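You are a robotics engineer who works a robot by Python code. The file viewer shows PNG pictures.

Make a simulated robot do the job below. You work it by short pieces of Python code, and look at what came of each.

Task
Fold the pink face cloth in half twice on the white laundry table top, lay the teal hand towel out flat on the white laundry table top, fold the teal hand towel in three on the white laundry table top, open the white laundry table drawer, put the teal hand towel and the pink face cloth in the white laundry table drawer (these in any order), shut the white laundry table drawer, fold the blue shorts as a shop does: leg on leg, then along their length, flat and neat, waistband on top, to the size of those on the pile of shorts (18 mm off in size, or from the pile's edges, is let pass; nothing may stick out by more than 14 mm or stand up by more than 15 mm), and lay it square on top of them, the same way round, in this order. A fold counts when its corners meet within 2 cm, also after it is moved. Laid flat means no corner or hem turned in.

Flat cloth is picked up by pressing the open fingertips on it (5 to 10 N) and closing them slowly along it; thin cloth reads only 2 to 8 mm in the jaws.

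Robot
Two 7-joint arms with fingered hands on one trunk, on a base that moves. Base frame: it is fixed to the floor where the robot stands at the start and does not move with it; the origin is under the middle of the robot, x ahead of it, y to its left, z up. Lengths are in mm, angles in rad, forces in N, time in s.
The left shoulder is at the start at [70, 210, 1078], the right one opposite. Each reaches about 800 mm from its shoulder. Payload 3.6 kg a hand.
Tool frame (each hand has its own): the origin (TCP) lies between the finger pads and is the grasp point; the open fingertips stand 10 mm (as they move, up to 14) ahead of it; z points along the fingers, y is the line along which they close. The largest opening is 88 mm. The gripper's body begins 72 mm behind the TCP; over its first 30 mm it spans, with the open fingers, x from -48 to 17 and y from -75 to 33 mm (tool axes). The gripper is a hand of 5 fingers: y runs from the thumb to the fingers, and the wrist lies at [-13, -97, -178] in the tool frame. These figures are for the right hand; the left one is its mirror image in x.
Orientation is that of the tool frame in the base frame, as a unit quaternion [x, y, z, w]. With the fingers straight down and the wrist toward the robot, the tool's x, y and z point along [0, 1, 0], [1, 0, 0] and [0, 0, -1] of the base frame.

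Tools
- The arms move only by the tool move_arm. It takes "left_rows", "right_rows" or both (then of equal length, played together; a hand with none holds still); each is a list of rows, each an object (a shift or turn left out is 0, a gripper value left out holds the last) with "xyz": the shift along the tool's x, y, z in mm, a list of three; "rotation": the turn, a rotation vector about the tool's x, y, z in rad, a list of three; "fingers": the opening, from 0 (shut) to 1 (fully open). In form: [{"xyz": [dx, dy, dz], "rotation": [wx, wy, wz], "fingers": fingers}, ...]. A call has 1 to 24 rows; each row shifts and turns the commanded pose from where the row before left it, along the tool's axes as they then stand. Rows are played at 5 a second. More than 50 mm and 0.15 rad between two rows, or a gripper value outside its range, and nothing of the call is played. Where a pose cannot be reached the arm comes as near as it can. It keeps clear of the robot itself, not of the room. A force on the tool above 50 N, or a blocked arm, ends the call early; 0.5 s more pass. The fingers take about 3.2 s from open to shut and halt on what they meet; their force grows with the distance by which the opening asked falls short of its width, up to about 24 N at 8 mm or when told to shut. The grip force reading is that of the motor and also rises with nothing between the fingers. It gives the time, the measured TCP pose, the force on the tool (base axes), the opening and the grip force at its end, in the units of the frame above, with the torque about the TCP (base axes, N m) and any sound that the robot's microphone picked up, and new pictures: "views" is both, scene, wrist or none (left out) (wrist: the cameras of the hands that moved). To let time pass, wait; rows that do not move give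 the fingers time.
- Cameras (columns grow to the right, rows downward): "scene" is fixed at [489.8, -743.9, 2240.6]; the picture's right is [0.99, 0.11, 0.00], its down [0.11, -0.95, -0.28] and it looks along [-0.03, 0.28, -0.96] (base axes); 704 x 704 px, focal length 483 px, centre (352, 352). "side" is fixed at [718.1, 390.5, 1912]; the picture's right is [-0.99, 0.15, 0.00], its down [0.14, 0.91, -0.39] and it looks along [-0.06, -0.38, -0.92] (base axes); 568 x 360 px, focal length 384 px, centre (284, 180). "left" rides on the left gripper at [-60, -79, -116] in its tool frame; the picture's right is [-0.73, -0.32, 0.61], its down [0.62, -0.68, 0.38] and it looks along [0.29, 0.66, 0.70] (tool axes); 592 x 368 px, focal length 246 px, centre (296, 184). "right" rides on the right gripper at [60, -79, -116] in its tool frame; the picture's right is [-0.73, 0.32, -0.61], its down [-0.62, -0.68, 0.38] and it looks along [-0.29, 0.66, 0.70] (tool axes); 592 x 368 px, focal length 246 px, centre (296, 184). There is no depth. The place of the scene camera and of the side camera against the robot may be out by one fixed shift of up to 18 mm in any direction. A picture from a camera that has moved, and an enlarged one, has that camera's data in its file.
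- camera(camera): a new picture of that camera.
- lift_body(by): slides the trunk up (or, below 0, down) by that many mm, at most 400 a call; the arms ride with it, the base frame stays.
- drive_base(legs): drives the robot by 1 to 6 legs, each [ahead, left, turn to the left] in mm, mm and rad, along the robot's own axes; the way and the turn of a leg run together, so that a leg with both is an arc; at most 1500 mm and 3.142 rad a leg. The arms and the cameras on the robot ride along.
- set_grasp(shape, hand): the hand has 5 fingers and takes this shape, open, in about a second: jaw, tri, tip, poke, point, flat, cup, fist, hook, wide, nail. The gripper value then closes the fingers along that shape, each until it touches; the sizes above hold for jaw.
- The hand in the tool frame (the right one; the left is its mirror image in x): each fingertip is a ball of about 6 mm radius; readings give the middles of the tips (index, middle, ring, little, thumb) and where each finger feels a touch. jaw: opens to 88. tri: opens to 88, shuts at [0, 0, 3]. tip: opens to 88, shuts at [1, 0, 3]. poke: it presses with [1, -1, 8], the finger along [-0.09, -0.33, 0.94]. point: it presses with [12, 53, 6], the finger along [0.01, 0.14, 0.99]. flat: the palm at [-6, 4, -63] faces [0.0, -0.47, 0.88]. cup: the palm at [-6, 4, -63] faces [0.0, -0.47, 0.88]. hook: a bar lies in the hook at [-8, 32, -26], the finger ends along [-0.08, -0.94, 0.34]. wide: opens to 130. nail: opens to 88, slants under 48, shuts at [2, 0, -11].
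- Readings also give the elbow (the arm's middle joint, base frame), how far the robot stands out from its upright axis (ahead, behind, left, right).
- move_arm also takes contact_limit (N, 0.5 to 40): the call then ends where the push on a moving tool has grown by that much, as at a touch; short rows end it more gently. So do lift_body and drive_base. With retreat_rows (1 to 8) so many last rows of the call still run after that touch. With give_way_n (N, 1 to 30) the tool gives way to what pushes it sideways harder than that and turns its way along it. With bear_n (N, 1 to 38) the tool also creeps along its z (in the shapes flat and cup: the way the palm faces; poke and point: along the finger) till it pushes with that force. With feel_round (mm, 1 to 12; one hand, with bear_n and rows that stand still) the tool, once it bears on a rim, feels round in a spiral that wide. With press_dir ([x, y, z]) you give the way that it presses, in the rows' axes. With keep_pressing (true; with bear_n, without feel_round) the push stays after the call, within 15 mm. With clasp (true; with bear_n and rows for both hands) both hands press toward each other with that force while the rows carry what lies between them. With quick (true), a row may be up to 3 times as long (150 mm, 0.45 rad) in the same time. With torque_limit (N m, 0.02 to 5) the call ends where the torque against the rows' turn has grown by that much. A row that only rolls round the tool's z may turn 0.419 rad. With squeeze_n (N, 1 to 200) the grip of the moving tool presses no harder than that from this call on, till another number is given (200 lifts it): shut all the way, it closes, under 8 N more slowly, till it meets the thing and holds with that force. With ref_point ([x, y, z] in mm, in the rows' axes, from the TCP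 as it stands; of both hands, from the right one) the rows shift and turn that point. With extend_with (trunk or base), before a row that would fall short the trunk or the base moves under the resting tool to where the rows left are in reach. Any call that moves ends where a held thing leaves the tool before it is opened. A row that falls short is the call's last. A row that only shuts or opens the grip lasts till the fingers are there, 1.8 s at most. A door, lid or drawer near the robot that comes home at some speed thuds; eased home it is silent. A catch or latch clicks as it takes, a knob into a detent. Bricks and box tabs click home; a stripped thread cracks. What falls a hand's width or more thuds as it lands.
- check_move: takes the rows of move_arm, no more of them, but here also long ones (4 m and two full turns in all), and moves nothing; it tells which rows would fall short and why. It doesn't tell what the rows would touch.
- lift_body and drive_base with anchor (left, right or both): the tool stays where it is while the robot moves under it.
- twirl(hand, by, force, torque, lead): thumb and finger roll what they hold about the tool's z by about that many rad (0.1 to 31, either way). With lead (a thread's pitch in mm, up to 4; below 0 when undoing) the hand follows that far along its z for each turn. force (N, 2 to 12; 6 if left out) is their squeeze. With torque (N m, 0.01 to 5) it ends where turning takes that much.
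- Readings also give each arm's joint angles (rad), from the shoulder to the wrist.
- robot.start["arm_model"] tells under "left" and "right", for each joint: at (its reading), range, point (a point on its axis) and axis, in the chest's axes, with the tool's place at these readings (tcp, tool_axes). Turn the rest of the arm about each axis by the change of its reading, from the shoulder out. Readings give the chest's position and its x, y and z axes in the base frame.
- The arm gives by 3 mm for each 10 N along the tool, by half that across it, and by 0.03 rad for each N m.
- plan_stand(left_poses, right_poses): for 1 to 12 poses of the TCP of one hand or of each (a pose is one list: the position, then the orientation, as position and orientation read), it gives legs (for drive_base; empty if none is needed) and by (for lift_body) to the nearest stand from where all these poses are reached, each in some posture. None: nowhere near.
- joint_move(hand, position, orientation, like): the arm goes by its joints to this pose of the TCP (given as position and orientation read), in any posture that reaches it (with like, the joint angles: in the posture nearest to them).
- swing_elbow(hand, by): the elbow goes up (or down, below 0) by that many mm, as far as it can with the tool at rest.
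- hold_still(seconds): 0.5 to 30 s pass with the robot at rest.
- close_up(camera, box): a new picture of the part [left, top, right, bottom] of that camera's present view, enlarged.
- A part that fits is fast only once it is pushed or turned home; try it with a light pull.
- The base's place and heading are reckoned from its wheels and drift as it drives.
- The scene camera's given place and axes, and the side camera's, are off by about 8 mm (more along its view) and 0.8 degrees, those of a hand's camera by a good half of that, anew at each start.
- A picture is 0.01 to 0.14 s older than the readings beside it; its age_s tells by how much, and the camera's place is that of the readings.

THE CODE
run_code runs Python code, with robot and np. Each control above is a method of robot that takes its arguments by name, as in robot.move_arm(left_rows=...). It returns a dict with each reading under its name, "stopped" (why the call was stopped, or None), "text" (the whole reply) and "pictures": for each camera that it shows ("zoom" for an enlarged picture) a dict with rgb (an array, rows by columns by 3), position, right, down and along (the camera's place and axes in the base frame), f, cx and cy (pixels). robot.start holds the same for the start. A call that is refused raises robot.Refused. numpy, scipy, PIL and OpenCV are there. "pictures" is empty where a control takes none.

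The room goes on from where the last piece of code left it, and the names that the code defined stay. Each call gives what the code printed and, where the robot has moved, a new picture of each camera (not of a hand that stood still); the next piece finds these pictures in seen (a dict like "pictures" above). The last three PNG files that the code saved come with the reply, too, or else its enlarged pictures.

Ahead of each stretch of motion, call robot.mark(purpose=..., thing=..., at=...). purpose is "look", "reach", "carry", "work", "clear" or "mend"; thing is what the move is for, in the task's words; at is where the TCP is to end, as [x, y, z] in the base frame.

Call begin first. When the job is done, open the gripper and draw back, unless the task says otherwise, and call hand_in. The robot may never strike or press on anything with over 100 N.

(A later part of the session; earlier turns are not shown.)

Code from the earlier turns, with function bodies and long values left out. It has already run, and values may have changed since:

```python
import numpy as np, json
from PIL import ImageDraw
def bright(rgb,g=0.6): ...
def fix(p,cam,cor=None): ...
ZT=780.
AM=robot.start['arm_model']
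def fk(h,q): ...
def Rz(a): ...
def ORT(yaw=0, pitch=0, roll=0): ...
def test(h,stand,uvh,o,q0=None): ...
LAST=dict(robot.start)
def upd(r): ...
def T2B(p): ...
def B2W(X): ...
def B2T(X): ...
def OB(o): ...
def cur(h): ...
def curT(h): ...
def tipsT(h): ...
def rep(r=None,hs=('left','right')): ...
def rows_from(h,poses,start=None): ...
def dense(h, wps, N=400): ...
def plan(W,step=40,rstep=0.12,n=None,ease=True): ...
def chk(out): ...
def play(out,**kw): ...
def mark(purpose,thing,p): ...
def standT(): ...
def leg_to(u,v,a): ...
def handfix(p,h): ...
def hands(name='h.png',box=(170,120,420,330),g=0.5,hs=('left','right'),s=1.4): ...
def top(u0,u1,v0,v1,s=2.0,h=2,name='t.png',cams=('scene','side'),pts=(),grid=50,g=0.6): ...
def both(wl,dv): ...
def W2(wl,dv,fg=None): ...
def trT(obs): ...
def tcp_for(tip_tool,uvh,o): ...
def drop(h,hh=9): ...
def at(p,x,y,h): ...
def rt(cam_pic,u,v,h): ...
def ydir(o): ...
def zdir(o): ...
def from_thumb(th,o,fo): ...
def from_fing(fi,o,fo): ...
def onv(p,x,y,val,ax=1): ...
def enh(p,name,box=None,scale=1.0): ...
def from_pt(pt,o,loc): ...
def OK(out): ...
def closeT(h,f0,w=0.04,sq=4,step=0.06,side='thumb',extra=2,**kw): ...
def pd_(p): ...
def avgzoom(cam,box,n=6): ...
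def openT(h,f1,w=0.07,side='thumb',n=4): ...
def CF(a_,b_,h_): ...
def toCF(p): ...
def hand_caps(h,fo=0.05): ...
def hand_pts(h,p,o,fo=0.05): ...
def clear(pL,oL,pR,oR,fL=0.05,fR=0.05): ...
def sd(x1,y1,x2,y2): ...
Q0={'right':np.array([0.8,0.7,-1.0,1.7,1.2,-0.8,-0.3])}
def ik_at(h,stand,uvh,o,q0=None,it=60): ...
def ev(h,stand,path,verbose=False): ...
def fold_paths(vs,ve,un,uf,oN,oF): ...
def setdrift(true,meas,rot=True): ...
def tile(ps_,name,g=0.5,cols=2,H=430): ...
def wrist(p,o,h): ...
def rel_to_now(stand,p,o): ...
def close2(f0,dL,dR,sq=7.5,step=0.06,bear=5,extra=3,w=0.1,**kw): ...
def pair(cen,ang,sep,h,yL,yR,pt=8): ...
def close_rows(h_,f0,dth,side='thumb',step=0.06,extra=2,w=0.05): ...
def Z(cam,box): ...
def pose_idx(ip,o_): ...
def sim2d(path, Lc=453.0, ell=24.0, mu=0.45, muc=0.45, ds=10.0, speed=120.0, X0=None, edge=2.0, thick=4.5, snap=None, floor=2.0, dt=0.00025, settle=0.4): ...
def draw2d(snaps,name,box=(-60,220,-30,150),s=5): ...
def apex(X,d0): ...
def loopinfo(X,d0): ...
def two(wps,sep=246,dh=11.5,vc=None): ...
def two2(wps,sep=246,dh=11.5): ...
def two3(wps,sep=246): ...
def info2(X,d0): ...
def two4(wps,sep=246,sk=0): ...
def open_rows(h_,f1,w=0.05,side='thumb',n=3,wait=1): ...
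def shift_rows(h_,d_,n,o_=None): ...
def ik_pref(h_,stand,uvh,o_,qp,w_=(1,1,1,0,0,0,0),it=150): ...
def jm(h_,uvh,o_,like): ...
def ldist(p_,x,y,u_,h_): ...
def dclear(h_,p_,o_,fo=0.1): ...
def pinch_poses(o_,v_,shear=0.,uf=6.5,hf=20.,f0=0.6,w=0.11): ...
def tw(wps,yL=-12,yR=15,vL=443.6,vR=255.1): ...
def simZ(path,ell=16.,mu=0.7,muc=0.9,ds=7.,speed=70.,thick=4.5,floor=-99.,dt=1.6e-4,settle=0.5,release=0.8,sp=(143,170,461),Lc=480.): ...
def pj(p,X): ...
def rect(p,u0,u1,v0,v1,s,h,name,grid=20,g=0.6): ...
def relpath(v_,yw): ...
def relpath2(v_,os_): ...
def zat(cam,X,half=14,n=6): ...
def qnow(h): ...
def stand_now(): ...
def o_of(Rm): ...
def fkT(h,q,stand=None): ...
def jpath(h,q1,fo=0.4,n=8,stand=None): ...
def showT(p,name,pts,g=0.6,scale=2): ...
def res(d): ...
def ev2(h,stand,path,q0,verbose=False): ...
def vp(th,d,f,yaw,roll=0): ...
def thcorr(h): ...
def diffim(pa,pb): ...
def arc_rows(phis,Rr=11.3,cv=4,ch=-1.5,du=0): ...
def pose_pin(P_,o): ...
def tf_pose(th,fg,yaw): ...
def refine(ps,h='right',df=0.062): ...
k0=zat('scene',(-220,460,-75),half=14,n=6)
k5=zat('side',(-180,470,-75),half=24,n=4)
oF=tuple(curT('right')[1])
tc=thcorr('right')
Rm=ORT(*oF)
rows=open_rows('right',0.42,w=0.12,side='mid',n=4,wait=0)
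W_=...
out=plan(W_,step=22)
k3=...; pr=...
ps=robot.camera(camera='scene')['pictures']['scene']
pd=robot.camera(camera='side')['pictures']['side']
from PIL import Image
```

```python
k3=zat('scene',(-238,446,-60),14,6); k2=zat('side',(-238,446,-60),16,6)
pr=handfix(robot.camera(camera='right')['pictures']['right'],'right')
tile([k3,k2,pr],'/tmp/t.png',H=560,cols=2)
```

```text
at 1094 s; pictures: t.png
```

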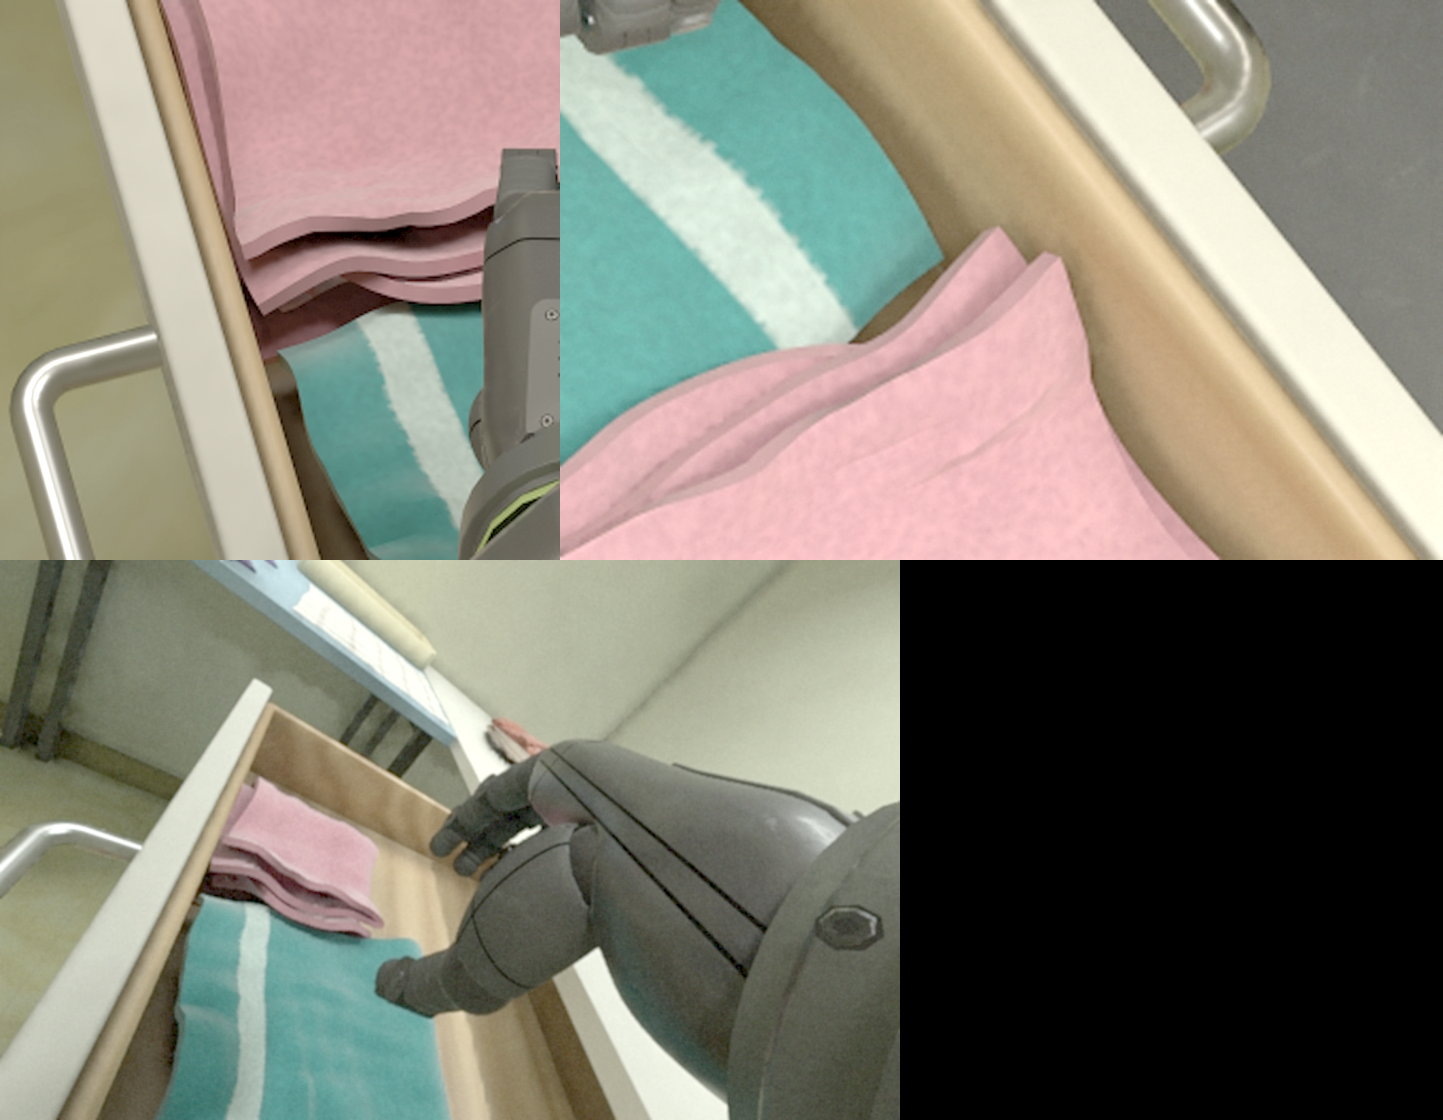

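```python
for h_ in ('left','right'): print(h_,np.round(AM[h_]['range'],2).tolist())
print({k_:v_ for k_,v_ in LAST.items() if k_ not in('text','pictures')})
zp=zat('scene',(220,920,20),45,8)
zs=zat('scene',(490,300,4),72,8)
zs2=zat('side',(490,300,4),90,8)
tile([zp],'/tmp/a.png',H=900,cols=1)
tile([zs,zs2],'/tmp/b.png',H=900,cols=2)
```

```text
left [[-1.15, 2.97], [-0.4, 2.57], [-2.57, 2.57], [0.03, 2.51], [-2.86, 2.86], [-1.41, 1.41], [-3.0, 3.0]]
right [[-1.15, 2.97], [-0.4, 2.57], [-2.57, 2.57], [0.03, 2.51], [-2.86, 2.86], [-1.41, 1.41], [-3.0, 3.0]]
{'stopped': None, 'time': 1094.1, 'left_position': [134.7, 229.1, 882.6], 'left_orientation': [0.81, 0.444, 0.184, 0.335], 'left_force': [0.7, 1.3, 0.8], 'left_ft_torque': [0.05, 0.18, -0.21], 'left_gripper_width': 38.1, 'left_grasp_force': 0.1, 'left_shape': 'jaw', 'left_fingertips': [[-5.1, 26.5, 4.2], [9.8, 24.9, 2.9], [22.7, 26.1, 0.1], [36.0, 28.1, -10.5], [-0.1, -25.5, 2.2]], 'left_joint angles': [-0.833, 0.794, 0.885, 1.972, 2.457, -1.203, -1.415], 'left_elbow': [-246.0, 154.0, 927.0], 'right_position': [362.0, -49.3, 816.5], 'right_orientation': [-0.033, 0.977, 0.207, -0.042], 'right_force': [-0.2, -0.5, -0.6], 'right_ft_torque': [0.07, -0.03, -0.04], 'right_gripper_width': 46.8, 'right_grasp_force': 0.1, 'right_shape': 'jaw', 'right_fingertips': [[6.1, 30.3, 2.9], [-9.2, 29.5, 3.5], [-22.0, 31.4, -0.4], [-36.3, 33.5, -10.7], [-0.1, -30.6, 2.8]], 'right_joint angles': [1.566, 0.714, -2.037, 2.07, 0.576, -0.134, 0.876], 'right_elbow': [427.0, -474.0, 1060.0], 'trunk travel left (down, up)': [-610.0, 330.0], 'robot x, y, heading': [-14.1, -232.3, 0.394], 'stands out': [470.0, 270.0, 590.0, 460.0], 'chest position': [-16.1, -231.2, 1074.5], 'chest axes': [[0.9248, 0.3804, -0.0015], [-0.3804, 0.9248, -0.0009], [0.001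, 0.0014, 1.0]], 'arm_model': {'left': {'at': [2.64505, 1.14232, -2.24537, 1.93766, 1.6352, -1.24669, 0.72518], 'range': [[-1.15192, 2.96706], [-0.40143, 2.56563], [-2.56563, 2.56563], [0.03491, 2.51327], [-2.86234, 2.86234], [-1.41372, 1.41372], [-3.00197, 3.00197]], 'point': [[67.3, 141.6, 0.4], [67.3, 209.5, 0.5], [85.4, 293.2, 34.2], [153.5, 479.1, 122.4], [238.7, 441.7, 152.2], [388.6, 317.1, 187.0], [421.9, 317.2, 143.2]], 'axis': [[0.0, -1.0, -0.0007], [-0.8804, -0.0003, 0.4742], [-0.197, -0.9094, -0.3664], [0.4181, 0.2601, -0.8704], [-0.7571, 0.6292, -0.1757], [-0.5279, -0.7477, -0.403], [-0.606, -0.0009, 0.7955]], 'slides': [False, False, False, False, False, False, False], 'tcp': [486.4, 304.7, 9.6], 'tool_axes': [[0.0003, 1.0, 0.0014], [1.0, -0.0004, 0.0052], [0.0052, 0.0014, -1.0]]}, 'right': {'at': [2.29301, 0.59952, -2.00224, 1.7551, 1.56172, -1.17705, 1.14406], 'range': [[-1.15192, 2.96706], [-0.40143, 2.56563], [-2.56563, 2.56563], [0.03491, 2.51327], [-2.86234, 2.86234], [-1.41372, 1.41372], [-3.00197, 3.00197]], 'point': [[67.3, -143.1, 0.2], [67.3, -211.0, 0.2], [124.1, -263.0, 50.5], [276.1, -362.4, 168.8], [347.3, -296.3, 177.7], [453.6, -129.8, 163.2], [486.9, -129.7, 119.4]], 'axis': [[0.0, -1.0, -0.0007], [0.663, 0.0005, -0.7486], [0.6181, -0.5647, 0.5469], [-0.4255, 0.3447, 0.8367], [0.5366, 0.8406, -0.0734], [0.7248, -0.4146, 0.5503], [0.605, 0.0007, -0.7962]], 'slides': [False, False, False, False, False, False, False], 'tcp': [551.2, -117.0, -14.2], 'tool_axes': [[0.0002, 1.0, 0.0011], [1.0, -0.0002, 0.004], [0.004, 0.0011, -1.0]]}}, 'stops so far': 1, 'stopped in leg 1': 'the held thing left the tool; the commanded pose is now the measured one', "left joints allow a turn about the tool's z of": [0.698, -1.571], "right joints allow a turn about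 the tool's z of": [1.222, -3.665], 'left_mean force': [0.76, 1.32, 0.97], 'right_mean force': [-0.51, 0.39, -0.53], 'left_still pressing with': 4, 'stopped in row 10 (right hand)': 'the held thing left the tool; the commanded pose is now the measured one', 'stopped in row 6 (right hand)': 'the held thing left the tool; the commanded pose is now the measured one', 'stopped in row 12 (right hand)': 'the held thing left the tool; the commanded pose is now the measured one', 'left_touch': [[-2.9, 6.7, -0.2], [8.8, 6.7, 2.0], [24.1, 7.2, -0.1], [37.4, 5.9, -5.2], [-0.7, -3.9, 0.1]], 'right_touch': [None, None, None, None, [3.4, -26.2, 5.1]], 'left hand out of reach, approached as far as the arm can': 'row 8 (row 8: joint 6 at its end (1 is at the shoulder); short by 8.0 mm and 0.035 rad)', 'stopped in row 4 (left hand)': 'the held thing left the tool; the commanded pose is now the measured one', 'stopped in row 12 (left hand)': 'the held thing left the tool; the commanded pose is now the measured one'}
at 1094 s; pictures: a.png
```

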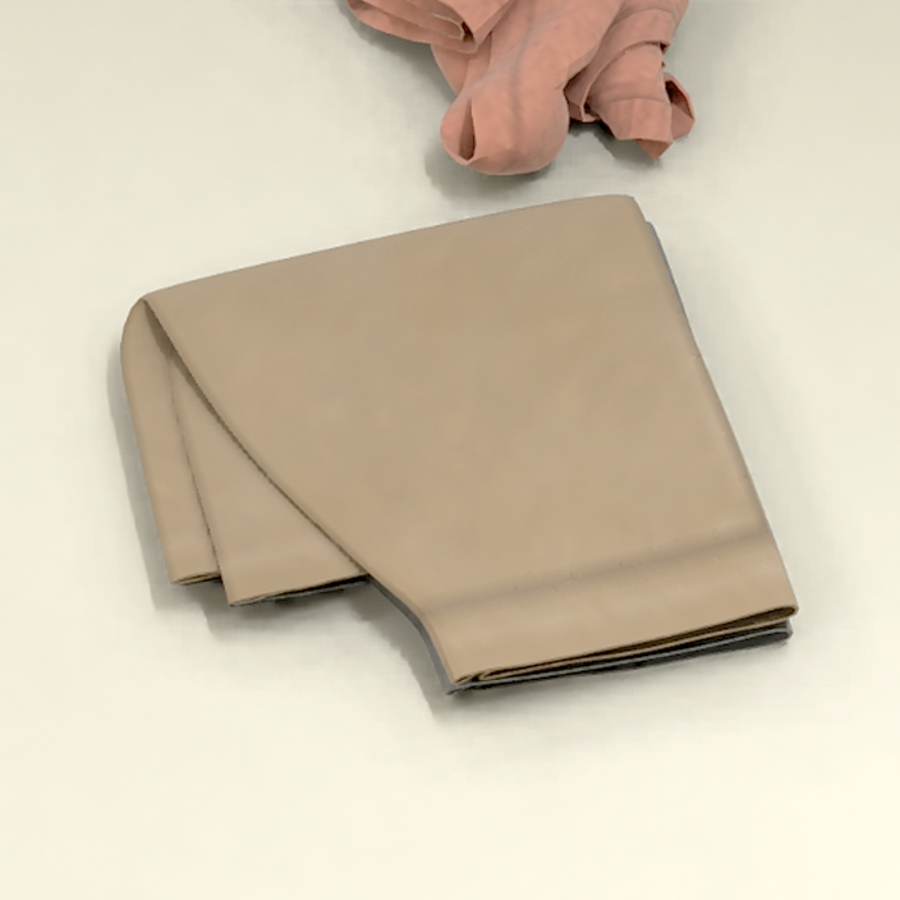

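```python
tile([zs],'/tmp/a.png',H=1000,cols=1)
tile([zs2],'/tmp/b.png',H=1000,cols=1)
top(280,690,30,570,s=2.0,h=5,name='/tmp/c.png',cams=('scene',))
```

```text
Traceback (most recent call last):
  File "code536", line 3, in <module>
    top(280,690,30,570,s=2.0,h=5,name='/tmp/c.png',cams=('scene',))
    ~~~^^^^^^^^^^^^^^^^^^^^^^^^^^^^^^^^^^^^^^^^^^^^^^^^^^^^^^^^^^^^
  File "code15", line 3, in top
    ims=[rect(shot(cm,u0,u1,v0,v1,h),u0,u1,v0,v1,s=s,h=h,pts=pts,grid=grid,g=g) for cm in cams]
         ~~~~^^^^^^^^^^^^^^^^^^^^^^^^^^^^^^^^^^^^^^^^^^^^^^^^^^^^^^^^^^^^^^^^^^
TypeError: rect() got an unexpected keyword argument 'pts'
at 1094 s; pictures: a.png, b.png
```

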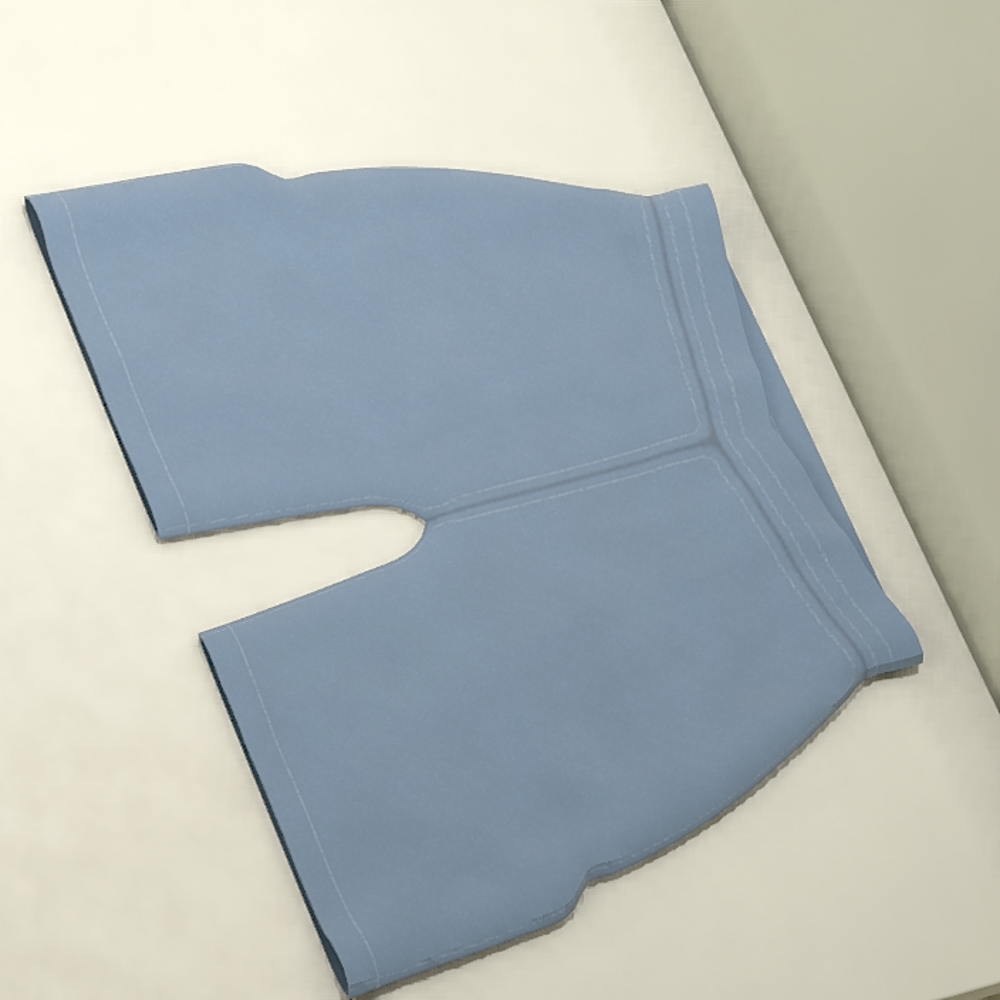

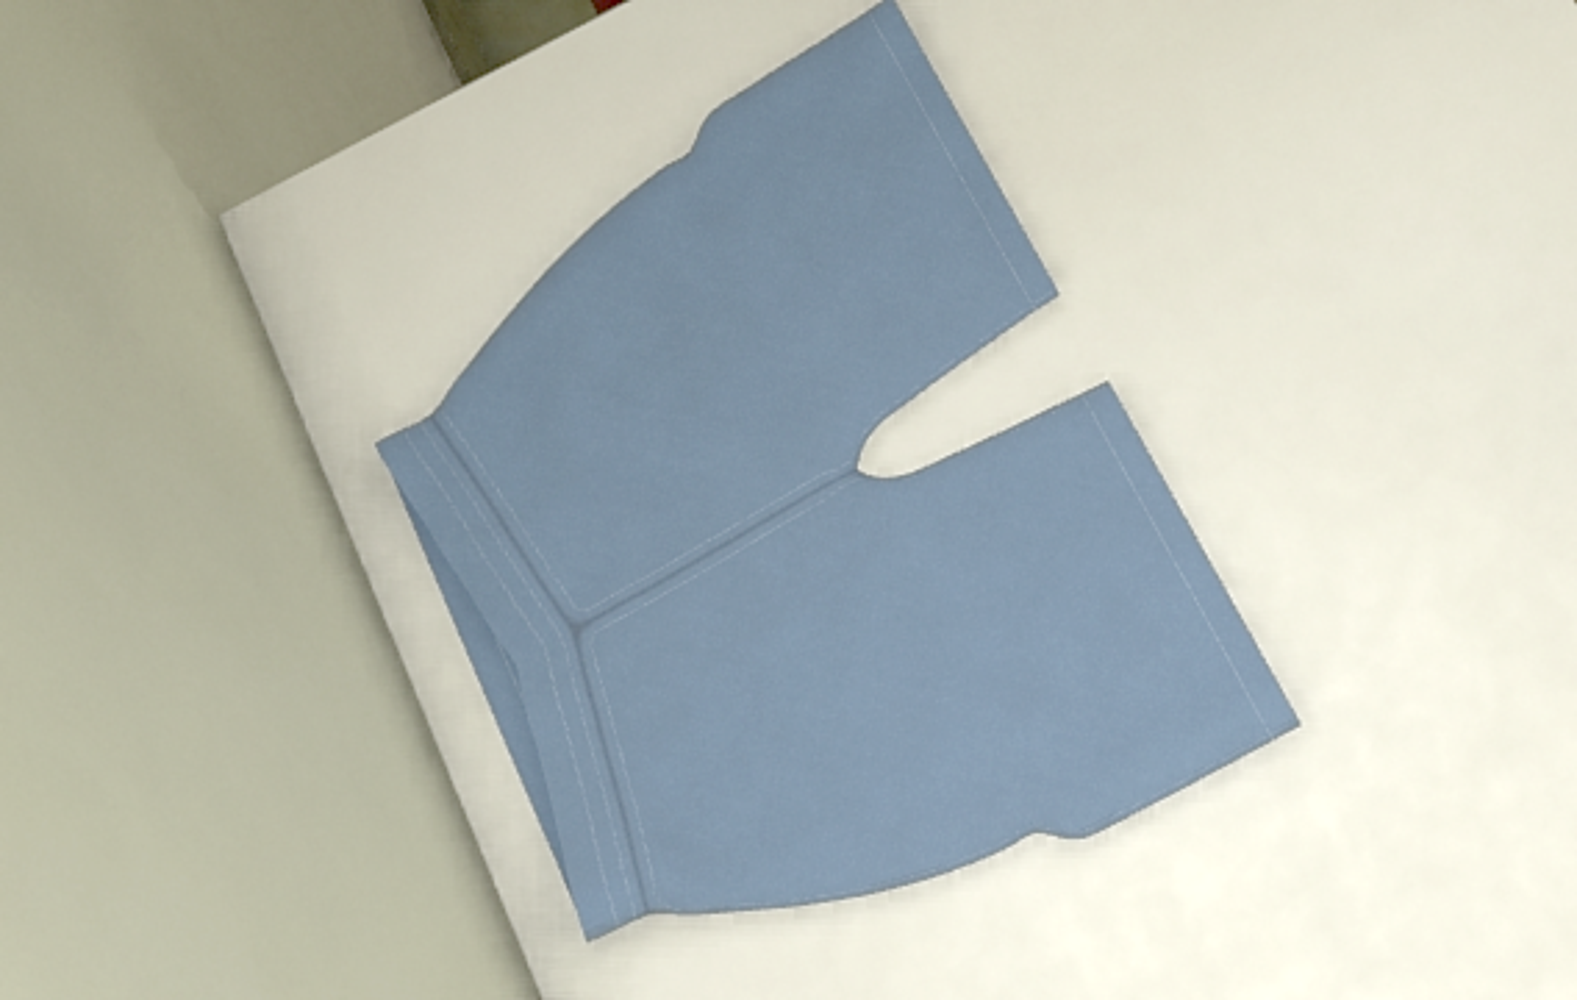

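```python
ps=fix(robot.camera(camera='scene')['pictures']['scene'],'scene'); pd=fix(robot.camera(camera='side')['pictures']['side'],'side')
za=avgzoom('scene',(60,150,320,430),4); zb=avgzoom('side',(380,0,568,260),4)
su,sv,_=standT()
def drawbox(p,name,boxes):
    im=Image.fromarray(bright(p['rgb'],0.45)); d=ImageDraw.Draw(im)
    for (lo,hi,col) in boxes:
        C=[(lo[0] if i&1==0 else hi[0],lo[1] if i&2==0 else hi[1],lo[2] if i&4==0 else hi[2]) for i in range(8)]
        for i in range(8):
            for b_ in (1,2,4):
                if not i&b_:
                    x0,y0=pj(p,C[i]);x1,y1=pj(p,C[i|b_]); d.line([x0,y0,x1,y1],fill=col)
    im=im.resize((int(im.width*900/im.height),900)); im.save(name)
bx=[((su-270,sv-270,-780),(su+270,sv+270,-560),(255,0,0)),((su-240,sv-70,-560),(su-120,sv+70,700),(0,255,0)),((su-100,sv-130,170),(su+130,sv+130,400),(0,255,255))]
drawbox(za,'/tmp/a.png',bx); drawbox(zb,'/tmp/b.png',bx)
print(robot.start['text'][:1500])
```

```text
time: 0.0
left_position: [491.9, 306.3, 1084.5]
left_orientation: [0.707, 0.707, 0.0, 0.0]
left_force: [0.0, 0.0, 0.0]
left_ft_torque: [0.0, 0.0, 0.0]
left_gripper_width: 87.6
left_grasp_force: 0.0
left_shape: jaw
left_fingertips: [[-4.7, 48.7, 1.6], [9.3, 49.7, 2.5], [22.8, 50.0, 1.0], [36.2, 48.0, -16.5], [0.4, -49.8, 1.1]]
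left_joint angles: [2.644, 1.143, -2.246, 1.937, 1.635, -1.246, 0.724]
left_elbow: [157.0, 480.0, 1200.0]
right_position: [556.6, -115.5, 1060.9]
right_orientation: [0.707, 0.707, -0.001, -0.001]
right_force: [0.0, 0.0, 0.0]
right_ft_torque: [0.0, 0.0, 0.0]
right_gripper_width: 87.6
right_grasp_force: 0.1
right_shape: jaw
right_fingertips: [[5.6, 49.2, 2.0], [-8.9, 50.0, 3.0], [-23.4, 50.3, -0.5], [-36.5, 48.0, -15.8], [0.5, -49.8, 1.3]]
right_joint angles: [2.293, 0.6, -2.002, 1.756, 1.562, -1.176, 1.145]
right_elbow: [279.0, -362.0, 1246.0]
trunk travel left (down, up): [-614.0, 326.0]
robot x, y, heading: [-1.4, -1.0, -0.003]
stands out: [620.0, 270.0, 560.0, 430.0]
chest position: [2.7, 0.8, 1077.9]
chest axes: [[1.0, 0.0, -0.0025], [0.0, 1.0, -0.0007], [0.0025, 0.0007, 1.0]]
at 1094 s; pictures: a.png, b.png
```

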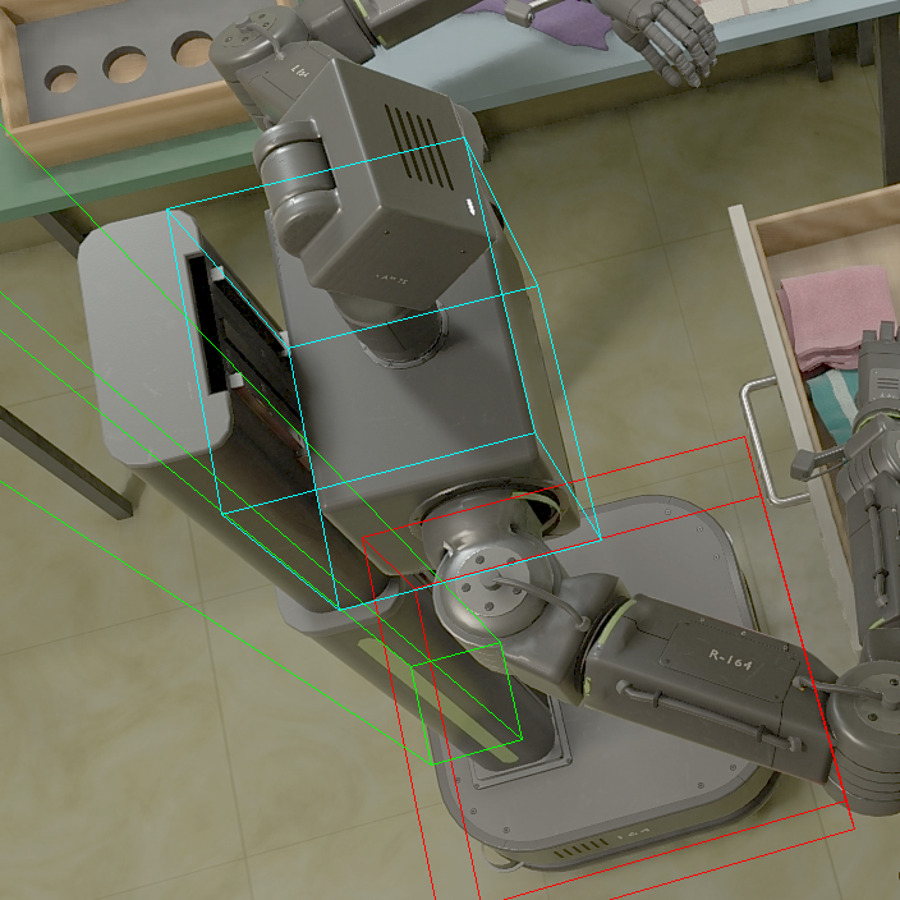

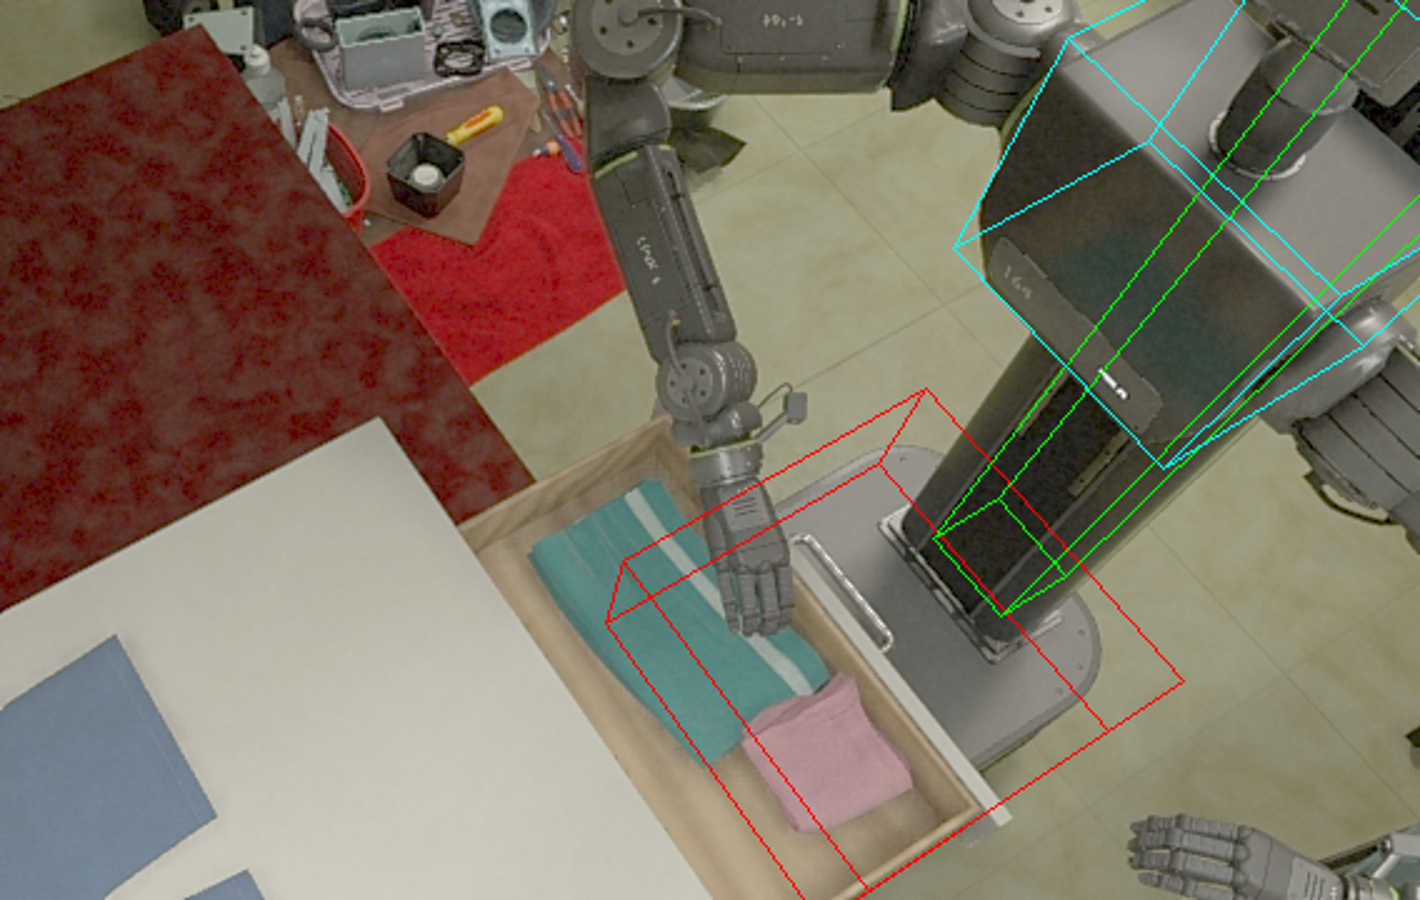

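```python
print(Q0)
st=stand_now(); print(st)
for h_ in ('left','right'):
    q_=np.array(LAST[h_+'_joint angles']); p_,Rm,P_=fkT(h_,q_); print(h_,np.round(P_))
```

```text
{'right': array([ 0.8,  0.7, -1. ,  1.7,  1.2, -0.8, -0.3]), 'left': array([ 1.04,  0.3 , -1.39,  1.97,  0.27, -1.04,  0.97])}
(np.float64(-595.7849159987335), np.float64(342.0685646068079), np.float64(-0.0032672910497641983), 1074.5)
left [[-528.  483.  295.]
 [-528.  551.  295.]
 [-575.  617.  251.]
 [-662.  786.  147.]
 [-575.  832.  143.]
 [-383.  875.  162.]
 [-352.  830.  154.]]
right [[-529.  199.  295.]
 [-529.  131.  295.]
 [-460.   70.  295.]
 [-281.  -51.  281.]
 [-239.   26.  238.]
 [-209.  205.  160.]
 [-196.  252.  133.]]
at 1094 s; pictures: none, as the robot has not moved
```

```python
qr=np.array(LAST['right_joint angles']); ql=np.array(LAST['left_joint angles'])
def lin(a_,b_,n):
    return [(tuple(np.array(a_[0])*(1-t)+np.array(b_[0])*t),tuple(np.round(np.array(a_[1],float)*(1-t)+np.array(b_[1],float)*t,1))) for t in np.linspace(0,1,n+1)[1:]]
for o_ in [(0,30),(20,30),(0,50),(20,50),(30,50),(0,70),(20,70),(35,70)]:
    pth=lin(((-178,365,36),(70,24)),((-345,350,10),(0.5*(70+o_[0]),0.5*(24+o_[1]))),4)
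    pth+=lin(pth[-1],((-345,350,-66),o_),3); pth+=lin(pth[-1],((-35,350,-68),o_),5)
    print('right',o_,round(ev2('right',st,pth,qr),2))
for o_ in [(0,30),(-20,30),(0,50),(-20,50),(-30,50),(0,70),(-20,70),(-35,70)]:
    pth=lin(((-280,710,103),(-55,45)),((-355,390,-60),o_),6)
    pth+=lin(pth[-1],((-35,390,-68),o_),5)
    print('left',o_,round(ev2('left',st,pth,ql),2),round(ev('left',st,pth[5:]),2))
```

```text
right (0, 30) -1.29
right (20, 30) -1.51
right (0, 50) -0.5
right (20, 50) -0.71
right (30, 50) -0.69
right (0, 70) -0.5
right (20, 70) -0.5
right (35, 70) -0.36
left (0, 30) -1.34 -0.6
left (-20, 30) -0.8 -0.58
left (0, 50) -0.77 -0.6
left (-20, 50) -0.42 -0.52
left (-30, 50) -0.12 -0.22
left (0, 70) -1.0 -0.6
left (-20, 70) -0.5 -0.52
left (-35, 70) -0.1 -0.06
at 1094 s; pictures: none, as the robot has not moved
```

```python
def boxd(Pp,lo,hi): return np.linalg.norm(np.maximum(np.maximum(np.array(lo)-Pp,Pp-np.array(hi)),0),axis=1)
def arm_pts(P_,p_):
    P_=np.array(P_); sh,el,wr,w2=P_[1],P_[3],P_[5],P_[6]
    pts=[sh+(el-sh)*t for t in (0.55,0.8,1)]+[el+(wr-el)*t for t in (0.25,0.5,0.75,1)]+[w2,w2+(p_-w2)*0.5]
    return np.array(pts),np.array([48,48,52,45,42,40,42,38,35.])
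def bodyclr(P_,p_):
    Pp,Rr=arm_pts(P_,p_)
    return float(min((boxd(Pp,(-100,-135,-125),(120,135,75))-Rr).min(),(boxd(Pp,(-200,-110,-900),(-88,110,500))-Rr).min(),(boxd(Pp,(-60,-90,75),(150,90,330))-Rr).min()))
OBST=[((2,0,-23),(680,1350,2)),((-645,807,-30),(-12,1400,12)),((-1100,856,-30),(-670,1100,70)),((690,-2000,-800),(900,2000,2000))]
def roomclr(P_,p_,stand,extra=()):
    Pp,Rr=arm_pts(P_,p_); su,sv,sa,sz=stand; Pp=(Rz(sa)@Pp.T).T+np.array([su,sv,sz-ZT]); Pp=Pp[:-1];Rr=Rr[:-1]
    return float(min((boxd(Pp,lo,hi)-Rr).min() for lo,hi in list(OBST)+list(extra)))
def ev3(h_,stand,path,q0,verbose=False,extra=(),ret=False):
    q=np.array(q0,float); worst=9; qs=[]
    for uvh,o_ in path:
        q,ep,er,mg,P_=ik_at(h_,stand,uvh,o_,q,it=40); p_=fk(h_,q)[0]
        s=mg if (ep<2 and er<0.02) else -ep/50-er*3
        bc=bodyclr(P_,p_); rc=roomclr(P_,p_,stand,extra)
        s=min(s,q[3]-0.4,(bc-10)/100,(rc-5)/60); qs.append(q)
        if verbose: print(h_[0],np.round(uvh),np.round(o_),'err %.0f %.2f mg %.2f body %.0f room %.0f'%(ep,er,mg,bc,rc),q.round(2),'el',P_[3].round())
        worst=min(worst,s)
    return (worst,qs) if ret else worst
EXD=[((-272,110,-125),(2,632,-29))]
for o_ in [(0,50),(20,50),(35,50),(0,70),(20,70),(35,70),(50,60)]:
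    pth=lin(((-178,365,36),(70,24)),((-345,350,10),(0.5*(70+o_[0]),0.5*(24+o_[1]))),4)
    pth+=lin(pth[-1],((-345,350,-66),o_),3); pth+=lin(pth[-1],((-35,350,-68),o_),5)
    print('right',o_,round(ev3('right',st,pth,qr),2))
for o_ in [(0,50),(-20,50),(-30,50),(-45,50),(0,70),(-20,70),(-35,70),(-45,70)]:
    pth=lin(((-280,710,103),(-55,45)),((-355,420,-60),o_),6)
    pth+=lin(pth[-1],((-35,400,-68),o_),5)
    print('left',o_,round(ev3('left',st,pth,ql),2),round(ev3('left',st,pth[5:],Q0['left']),2))
ev3('left',st,pth,ql,True)
```

```text
right (0, 50) -0.49
right (20, 50) -0.7
right (35, 50) -0.65
right (0, 70) 0.01
right (20, 70) 0.03
right (35, 70) 0.04
right (50, 60) 0.01
left (0, 50) -0.62 0.29
left (-20, 50) -0.31 0.3
left (-30, 50) 0.04 0.28
left (-45, 50) 0.17 0.13
left (0, 70) -0.82 0.11
left (-20, 70) -0.56 0.18
left (-35, 70) -0.07 0.17
left (-45, 70) 0.14 -0.24
l [-292.  662.   76.] [-53.  49.] err 0 0.00 mg 0.16 body 120 room 52 [-0.67  0.51  0.79  2.09  2.25 -1.26 -1.34] el [ -76.  379. -214.]
l [-305.  613.   49.] [-52.  53.] err 0 0.00 mg 0.21 body 94 room 29 [-0.71  0.35  0.68  2.16  2.19 -1.21 -1.45] el [ -98.  332. -229.]
l [-318.  565.   22.] [-50.  58.] err 0 0.00 mg 0.25 body 70 room 40 [-0.76  0.21  0.54  2.19  2.16 -1.17 -1.61] el [-118.  288. -233.]
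l [-330.  517.   -6.] [-48.  62.] err 0 0.00 mg 0.28 body 51 room 89 [-0.81  0.11  0.38  2.16  2.16 -1.13 -1.82] el [-133.  254. -230.]
l [-342.  468.  -33.] [-47.  66.] err 0 0.00 mg 0.30 body 37 room 142 [-0.83  0.04  0.22  2.07  2.2  -1.12 -2.05] el [-140.  228. -227.]
l [-355.  420.  -60.] [-45.  70.] err 0 0.00 mg 0.27 body 24 room 202 [-0.83 -0.02  0.08  1.93  2.25 -1.14 -2.28] el [-139.  204. -229.]
l [-291.  416.  -62.] [-45.  70.] err 0 0.00 mg 0.36 body 26 room 206 [-0.64 -0.02  0.07  1.88  2.18 -1.05 -2.18] el [ -93.  204. -263.]
l [-227.  412.  -63.] [-45.  70.] err 0 0.00 mg 0.38 body 31 room 208 [-0.45 -0.02  0.06  1.77  2.13 -0.99 -2.1 ] el [ -39.  204. -289.]
l [-163.  408.  -65.] [-45.  70.] err 0 0.00 mg 0.38 body 35 room 210 [-0.25 -0.03  0.05  1.62  2.09 -0.96 -2.05] el [  20.  203. -304.]
l [-99. 404. -66.] [-45.  70.] err 0 0.00 mg 0.36 body 34 room 167 [-0.04 -0.04  0.06  1.42  2.06 -0.96 -2.05] el [  83.  200. -307.]
l [-35. 400. -68.] [-45.  70.] err 0 0.00 mg 0.34 body 28 room 107 [ 0.18 -0.06  0.1   1.15  2.04 -0.99 -2.09] el [ 152.  194. -296.]
at 1094 s; pictures: none, as the robot has not moved
```

```python
for o_ in [(0,50),(-20,50)]:
    pth=[((-355,390,-60),o_)]; pth+=lin(pth[-1],((-35,390,-68),o_),5)
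    ev3('left',st,pth,Q0['left'],True)
o_=(0,70)
pth=lin(((-178,365,36),(70,24)),((-345,350,10),(0.5*(70+o_[0]),0.5*(24+o_[1]))),4)
pth+=lin(pth[-1],((-345,350,-66),o_),3); pth+=lin(pth[-1],((-35,350,-68),o_),5)
ev3('right',st,pth,qr,True)
```

```text
l [-355  390  -60] [ 0 50] err 0 0.00 mg 0.30 body 62 room 99 [-0.58  0.45 -1.04  2.1  -1.87 -1.11  1.69] el [ -77.  320. -249.]
l [-291.  390.  -62.] [ 0. 50.] err 0 0.00 mg 0.42 body 81 room 108 [-0.47  0.39 -0.94  2.09 -1.71 -0.99  1.61] el [ -48.  305. -269.]
l [-227.  390.  -63.] [ 0. 50.] err 0 0.00 mg 0.49 body 74 room 124 [-0.33  0.33 -0.85  2.03 -1.55 -0.9   1.54] el [ -12.  289. -287.]
l [-163.  390.  -65.] [ 0. 50.] err 0 0.00 mg 0.59 body 68 room 140 [-0.19  0.27 -0.78  1.92 -1.41 -0.82  1.48] el [  33.  273. -299.]
l [-99. 390. -66.] [ 0. 50.] err 0 0.00 mg 0.63 body 63 room 152 [-0.02  0.23 -0.75  1.78 -1.3  -0.78  1.46] el [  85.  261. -303.]
l [-35. 390. -68.] [ 0. 50.] err 0 0.00 mg 0.60 body 56 room 143 [ 0.17  0.2  -0.75  1.59 -1.22 -0.74  1.5 ] el [ 140.  251. -296.]
l [-355  390  -60] [-20  50] err 0 0.00 mg 0.32 body 105 room 30 [-0.33  0.76 -1.24  2.19 -1.72 -1.    1.77] el [  -1.  402. -230.]
l [-291.  390.  -62.] [-20.  50.] err 0 0.00 mg 0.34 body 127 room 31 [-0.26  0.71 -1.08  2.17 -1.56 -0.85  1.73] el [  17.  391. -243.]
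l [-227.  390.  -63.] [-20.  50.] err 0 0.00 mg 0.42 body 119 room 40 [-0.16  0.65 -0.97  2.1  -1.4  -0.72  1.68] el [  43.  376. -258.]
l [-163.  390.  -65.] [-20.  50.] err 0 0.00 mg 0.53 body 109 room 58 [-0.05  0.57 -0.87  1.98 -1.27 -0.59  1.62] el [  72.  356. -271.]
l [-99. 390. -66.] [-20.  50.] err 0 0.00 mg 0.69 body 96 room 83 [ 0.06  0.47 -0.78  1.82 -1.17 -0.46  1.57] el [ 105.  330. -281.]
l [-35. 390. -68.] [-20.  50.] err 0 0.00 mg 0.76 body 80 room 114 [ 0.18  0.36 -0.7   1.62 -1.13 -0.32  1.53] el [ 143.  299. -285.]
r [-220.  361.   30.] [61. 30.] err 0 0.00 mg 0.20 body 146 room 254 [ 0.88  0.85 -1.46  2.31  0.26 -0.53  0.78] el [ 242. -422. -141.]
r [-262.  358.   23.] [52. 36.] err 0 0.00 mg 0.07 body 86 room 307 [ 0.42  0.84 -1.24  2.45 -0.16 -0.66  0.85] el [ 168. -420. -202.]
r [-303.  354.   16.] [44. 41.] err 0 0.00 mg 0.01 body 52 room 364 [-0.    0.78 -1.13  2.5  -0.63 -0.67  0.94] el [  79. -407. -237.]
r [-345.  350.   10.] [35. 47.] err 0 0.00 mg 0.05 body 67 room 421 [-0.3   0.72 -1.15  2.46 -1.25 -0.68  1.24] el [   7. -393. -241.]
r [-345.  350.  -15.] [23. 55.] err 0 0.00 mg 0.27 body 107 room 438 [-0.32  0.61 -1.23  2.24 -1.72 -0.88  1.6 ] el [  -6. -364. -257.]
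r [-345.  350.  -41.] [12. 62.] err 0 0.00 mg 0.32 body 83 room 452 [-0.36  0.45 -1.21  1.98 -2.01 -1.09  1.8 ] el [ -25. -319. -273.]
r [-345.  350.  -66.] [ 0. 70.] err 0 0.00 mg 0.12 body 51 room 432 [-0.42  0.24 -1.11  1.68 -2.26 -1.3   1.97] el [ -45. -259. -283.]
r [-283.  350.  -66.] [ 0. 70.] err 0 0.00 mg 0.20 body 59 room 398 [-0.29  0.22 -1.07  1.67 -2.15 -1.21  1.95] el [  -6. -254. -296.]
r [-221.  350.  -67.] [ 0. 70.] err 0 0.00 mg 0.27 body 57 room 337 [-0.15  0.2  -1.03  1.61 -2.04 -1.15  1.95] el [  36. -247. -304.]
r [-159.  350.  -67.] [ 0. 70.] err 0 0.00 mg 0.32 body 52 room 276 [-0.01  0.17 -1.01  1.52 -1.93 -1.1   1.97] el [  82. -237. -307.]
r [-97. 350. -68.] [ 0. 70.] err 0 0.00 mg 0.35 body 45 room 216 [ 0.16  0.13 -1.    1.37 -1.85 -1.07  2.01] el [ 132. -226. -301.]
r [-35. 350. -68.] [ 0. 70.] err 0 0.00 mg 0.36 body 35 room 156 [ 0.34  0.08 -1.03  1.16 -1.77 -1.06  2.1 ] el [ 184. -210. -285.]
at 1094 s; pictures: none, as the robot has not moved
```

```python
k3=zat('scene',(-312,371,-68),28,4); k2=zat('side',(-312,371,-68),26,4)
def marks(p,pts,H=700,g=0.5,col=(255,0,0),lines=False):
    a_=(np.clip(p['rgb']/np.percentile(p['rgb'],99.5),0,1)**g*255).astype(np.uint8); im=Image.fromarray(a_); sc=H/im.height; im=im.resize((int(im.width*sc),H),Image.BICUBIC); d=ImageDraw.Draw(im)
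    xy=[np.array(pj(p,X))*sc for X in pts]
    for x,y in xy: d.line([x-5,y,x+5,y],fill=col); d.line([x,y-5,x,y+5],fill=col)
    if lines:
        for i in range(len(xy)-1): d.line([*xy[i],*xy[i+1]],fill=col)
    return im
def hcat(ims,name):
    o_=Image.new('RGB',(sum(i.width for i in ims),max(i.height for i in ims)));x=0
    for i in ims: o_.paste(i,(x,0)); x+=i.width
    o_.save(name)
pts=[(-312,v_,-68) for v_ in (320,371,420)]
hcat([marks(k3,pts),marks(k2,pts)],'/tmp/a.png')
W_={'right':[((-285,392,16),(52,38),0.45),((-350,392,-22),(26,56),0.45),((-348,380,-60),(10,65),0.45),((-306.5,378,-70),(6,66),0.45)]}
out=plan(W_,step=32,rstep=0.12)
print(OK(out))
pth=[];prev=((-178,365,36),(70,24))
for w_ in W_['right']: pth+=lin(prev,w_[:2],3); prev=w_[:2]
pth+=lin(prev,((-26,378,-70),(6,66)),4)
print(ev3('right',st,pth,qr,True))
for p_,o_ in pth[:12]: print(np.round(p_),dclear('right',p_,o_,0.45))
```

```text
16 rows: every row is in reach
right fingertips at the last pose, as now bent (base frame): [[249.0, -75.0, 736.0], [256.0, -88.0, 736.0], [260.0, -101.0, 738.0], [259.0, -116.0, 744.0], [230.0, -91.0, 680.0]]
True
r [-214.  374.   29.] [64. 29.] err 0 0.00 mg 0.25 body 146 room 243 [ 0.95  0.8  -1.5   2.26  0.36 -0.51  0.72] el [ 260. -411. -134.]
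r [-249.  383.   23.] [58. 33.] err 0 0.00 mg 0.15 body 110 room 285 [ 0.57  0.76 -1.3   2.37  0.05 -0.64  0.75] el [ 205. -403. -198.]
r [-285.  392.   16.] [52. 38.] err 0 0.00 mg 0.09 body 71 room 330 [ 0.23  0.69 -1.2   2.42 -0.27 -0.69  0.75] el [ 138. -384. -245.]
r [-307.  392.    3.] [43. 44.] err 0 0.00 mg 0.13 body 70 room 367 [-0.1   0.6  -1.11  2.39 -0.73 -0.6   0.89] el [  54. -363. -268.]
r [-328.  392.   -9.] [35. 50.] err 0 0.00 mg 0.23 body 97 room 404 [-0.31  0.53 -1.1   2.29 -1.34 -0.58  1.27] el [  -3. -342. -270.]
r [-350.  392.  -22.] [26. 56.] err 0 0.00 mg 0.37 body 97 room 440 [-0.27  0.5  -1.28  2.14 -1.75 -0.86  1.59] el [  -1. -333. -275.]
r [-349.  388.  -35.] [21. 59.] err 0 0.00 mg 0.44 body 91 room 445 [-0.28  0.45 -1.3   2.03 -1.88 -0.97  1.69] el [  -4. -319. -279.]
r [-349.  384.  -47.] [15. 62.] err 0 0.00 mg 0.34 body 79 room 436 [-0.31  0.39 -1.27  1.92 -2.   -1.07  1.79] el [ -13. -301. -283.]
r [-348.  380.  -60.] [10. 65.] err 0 0.00 mg 0.25 body 66 room 428 [-0.34  0.32 -1.23  1.79 -2.11 -1.16  1.87] el [ -23. -281. -286.]
r [-334.  379.  -63.] [ 9. 65.] err 0 0.00 mg 0.25 body 68 room 426 [-0.33  0.29 -1.2   1.77 -2.1  -1.16  1.88] el [ -18. -274. -289.]
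r [-320.  379.  -67.] [ 7. 66.] err 0 0.00 mg 0.25 body 64 room 423 [-0.31  0.27 -1.18  1.74 -2.09 -1.16  1.89] el [ -13. -267. -292.]
r [-306.  378.  -70.] [ 6. 66.] err 0 0.00 mg 0.25 body 61 room 419 [-0.29  0.25 -1.16  1.71 -2.08 -1.16  1.9 ] el [  -7. -260. -295.]
r [-236.  378.  -70.] [ 6. 66.] err 0 0.00 mg 0.33 body 59 room 350 [-0.14  0.22 -1.1   1.66 -1.95 -1.08  1.89] el [  38. -252. -304.]
r [-166.  378.  -70.] [ 6. 66.] err 0 0.00 mg 0.39 body 54 room 280 [ 0.02  0.18 -1.07  1.56 -1.84 -1.02  1.91] el [  88. -242. -306.]
r [-96. 378. -70.] [ 6. 66.] err 0 0.00 mg 0.43 body 46 room 211 [ 0.2   0.14 -1.06  1.4  -1.74 -0.98  1.97] el [ 143. -229. -298.]
r [-26. 378. -70.] [ 6. 66.] err 0 0.00 mg 0.45 body 36 room 143 [ 0.4   0.09 -1.1   1.16 -1.66 -0.96  2.08] el [ 200. -211. -278.]
0.08981692841969435
[-214.  374.   29.] {'front': 41, 'right': 146, 'left': 209, 'floor': 105, 'table': 174}
[-249.  383.   23.] {'front': 24, 'right': 148, 'left': 200, 'floor': 97, 'table': 209}
[-285.  392.   16.] {'front': 26, 'right': 168, 'left': 193, 'floor': 97, 'table': 245}
[-307.  392.    3.] {'front': 39, 'right': 190, 'left': 196, 'floor': 96, 'table': 269}
[-328.  392.   -9.] {'front': 39, 'right': 215, 'left': 201, 'floor': 101, 'table': 295}
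[-350.  392.  -22.] {'front': 52, 'right': 230, 'left': 209, 'floor': 111, 'table': 321}
[-349.  388.  -35.] {'front': 50, 'right': 224, 'left': 213, 'floor': 104, 'table': 323}
[-349.  384.  -47.] {'front': 50, 'right': 218, 'left': 217, 'floor': 98, 'table': 325}
[-348.  380.  -60.] {'front': 52, 'right': 215, 'left': 222, 'floor': 91, 'table': 327}
[-334.  379.  -63.] {'front': 38, 'right': 209, 'left': 219, 'floor': 79, 'table': 314}
[-320.  379.  -67.] {'front': 25, 'right': 205, 'left': 216, 'floor': 66, 'table': 301}
[-306.  378.  -70.] {'front': 11, 'right': 200, 'left': 214, 'floor': 52, 'table': 287}
at 1094 s; pictures: scene, side, a.png
```

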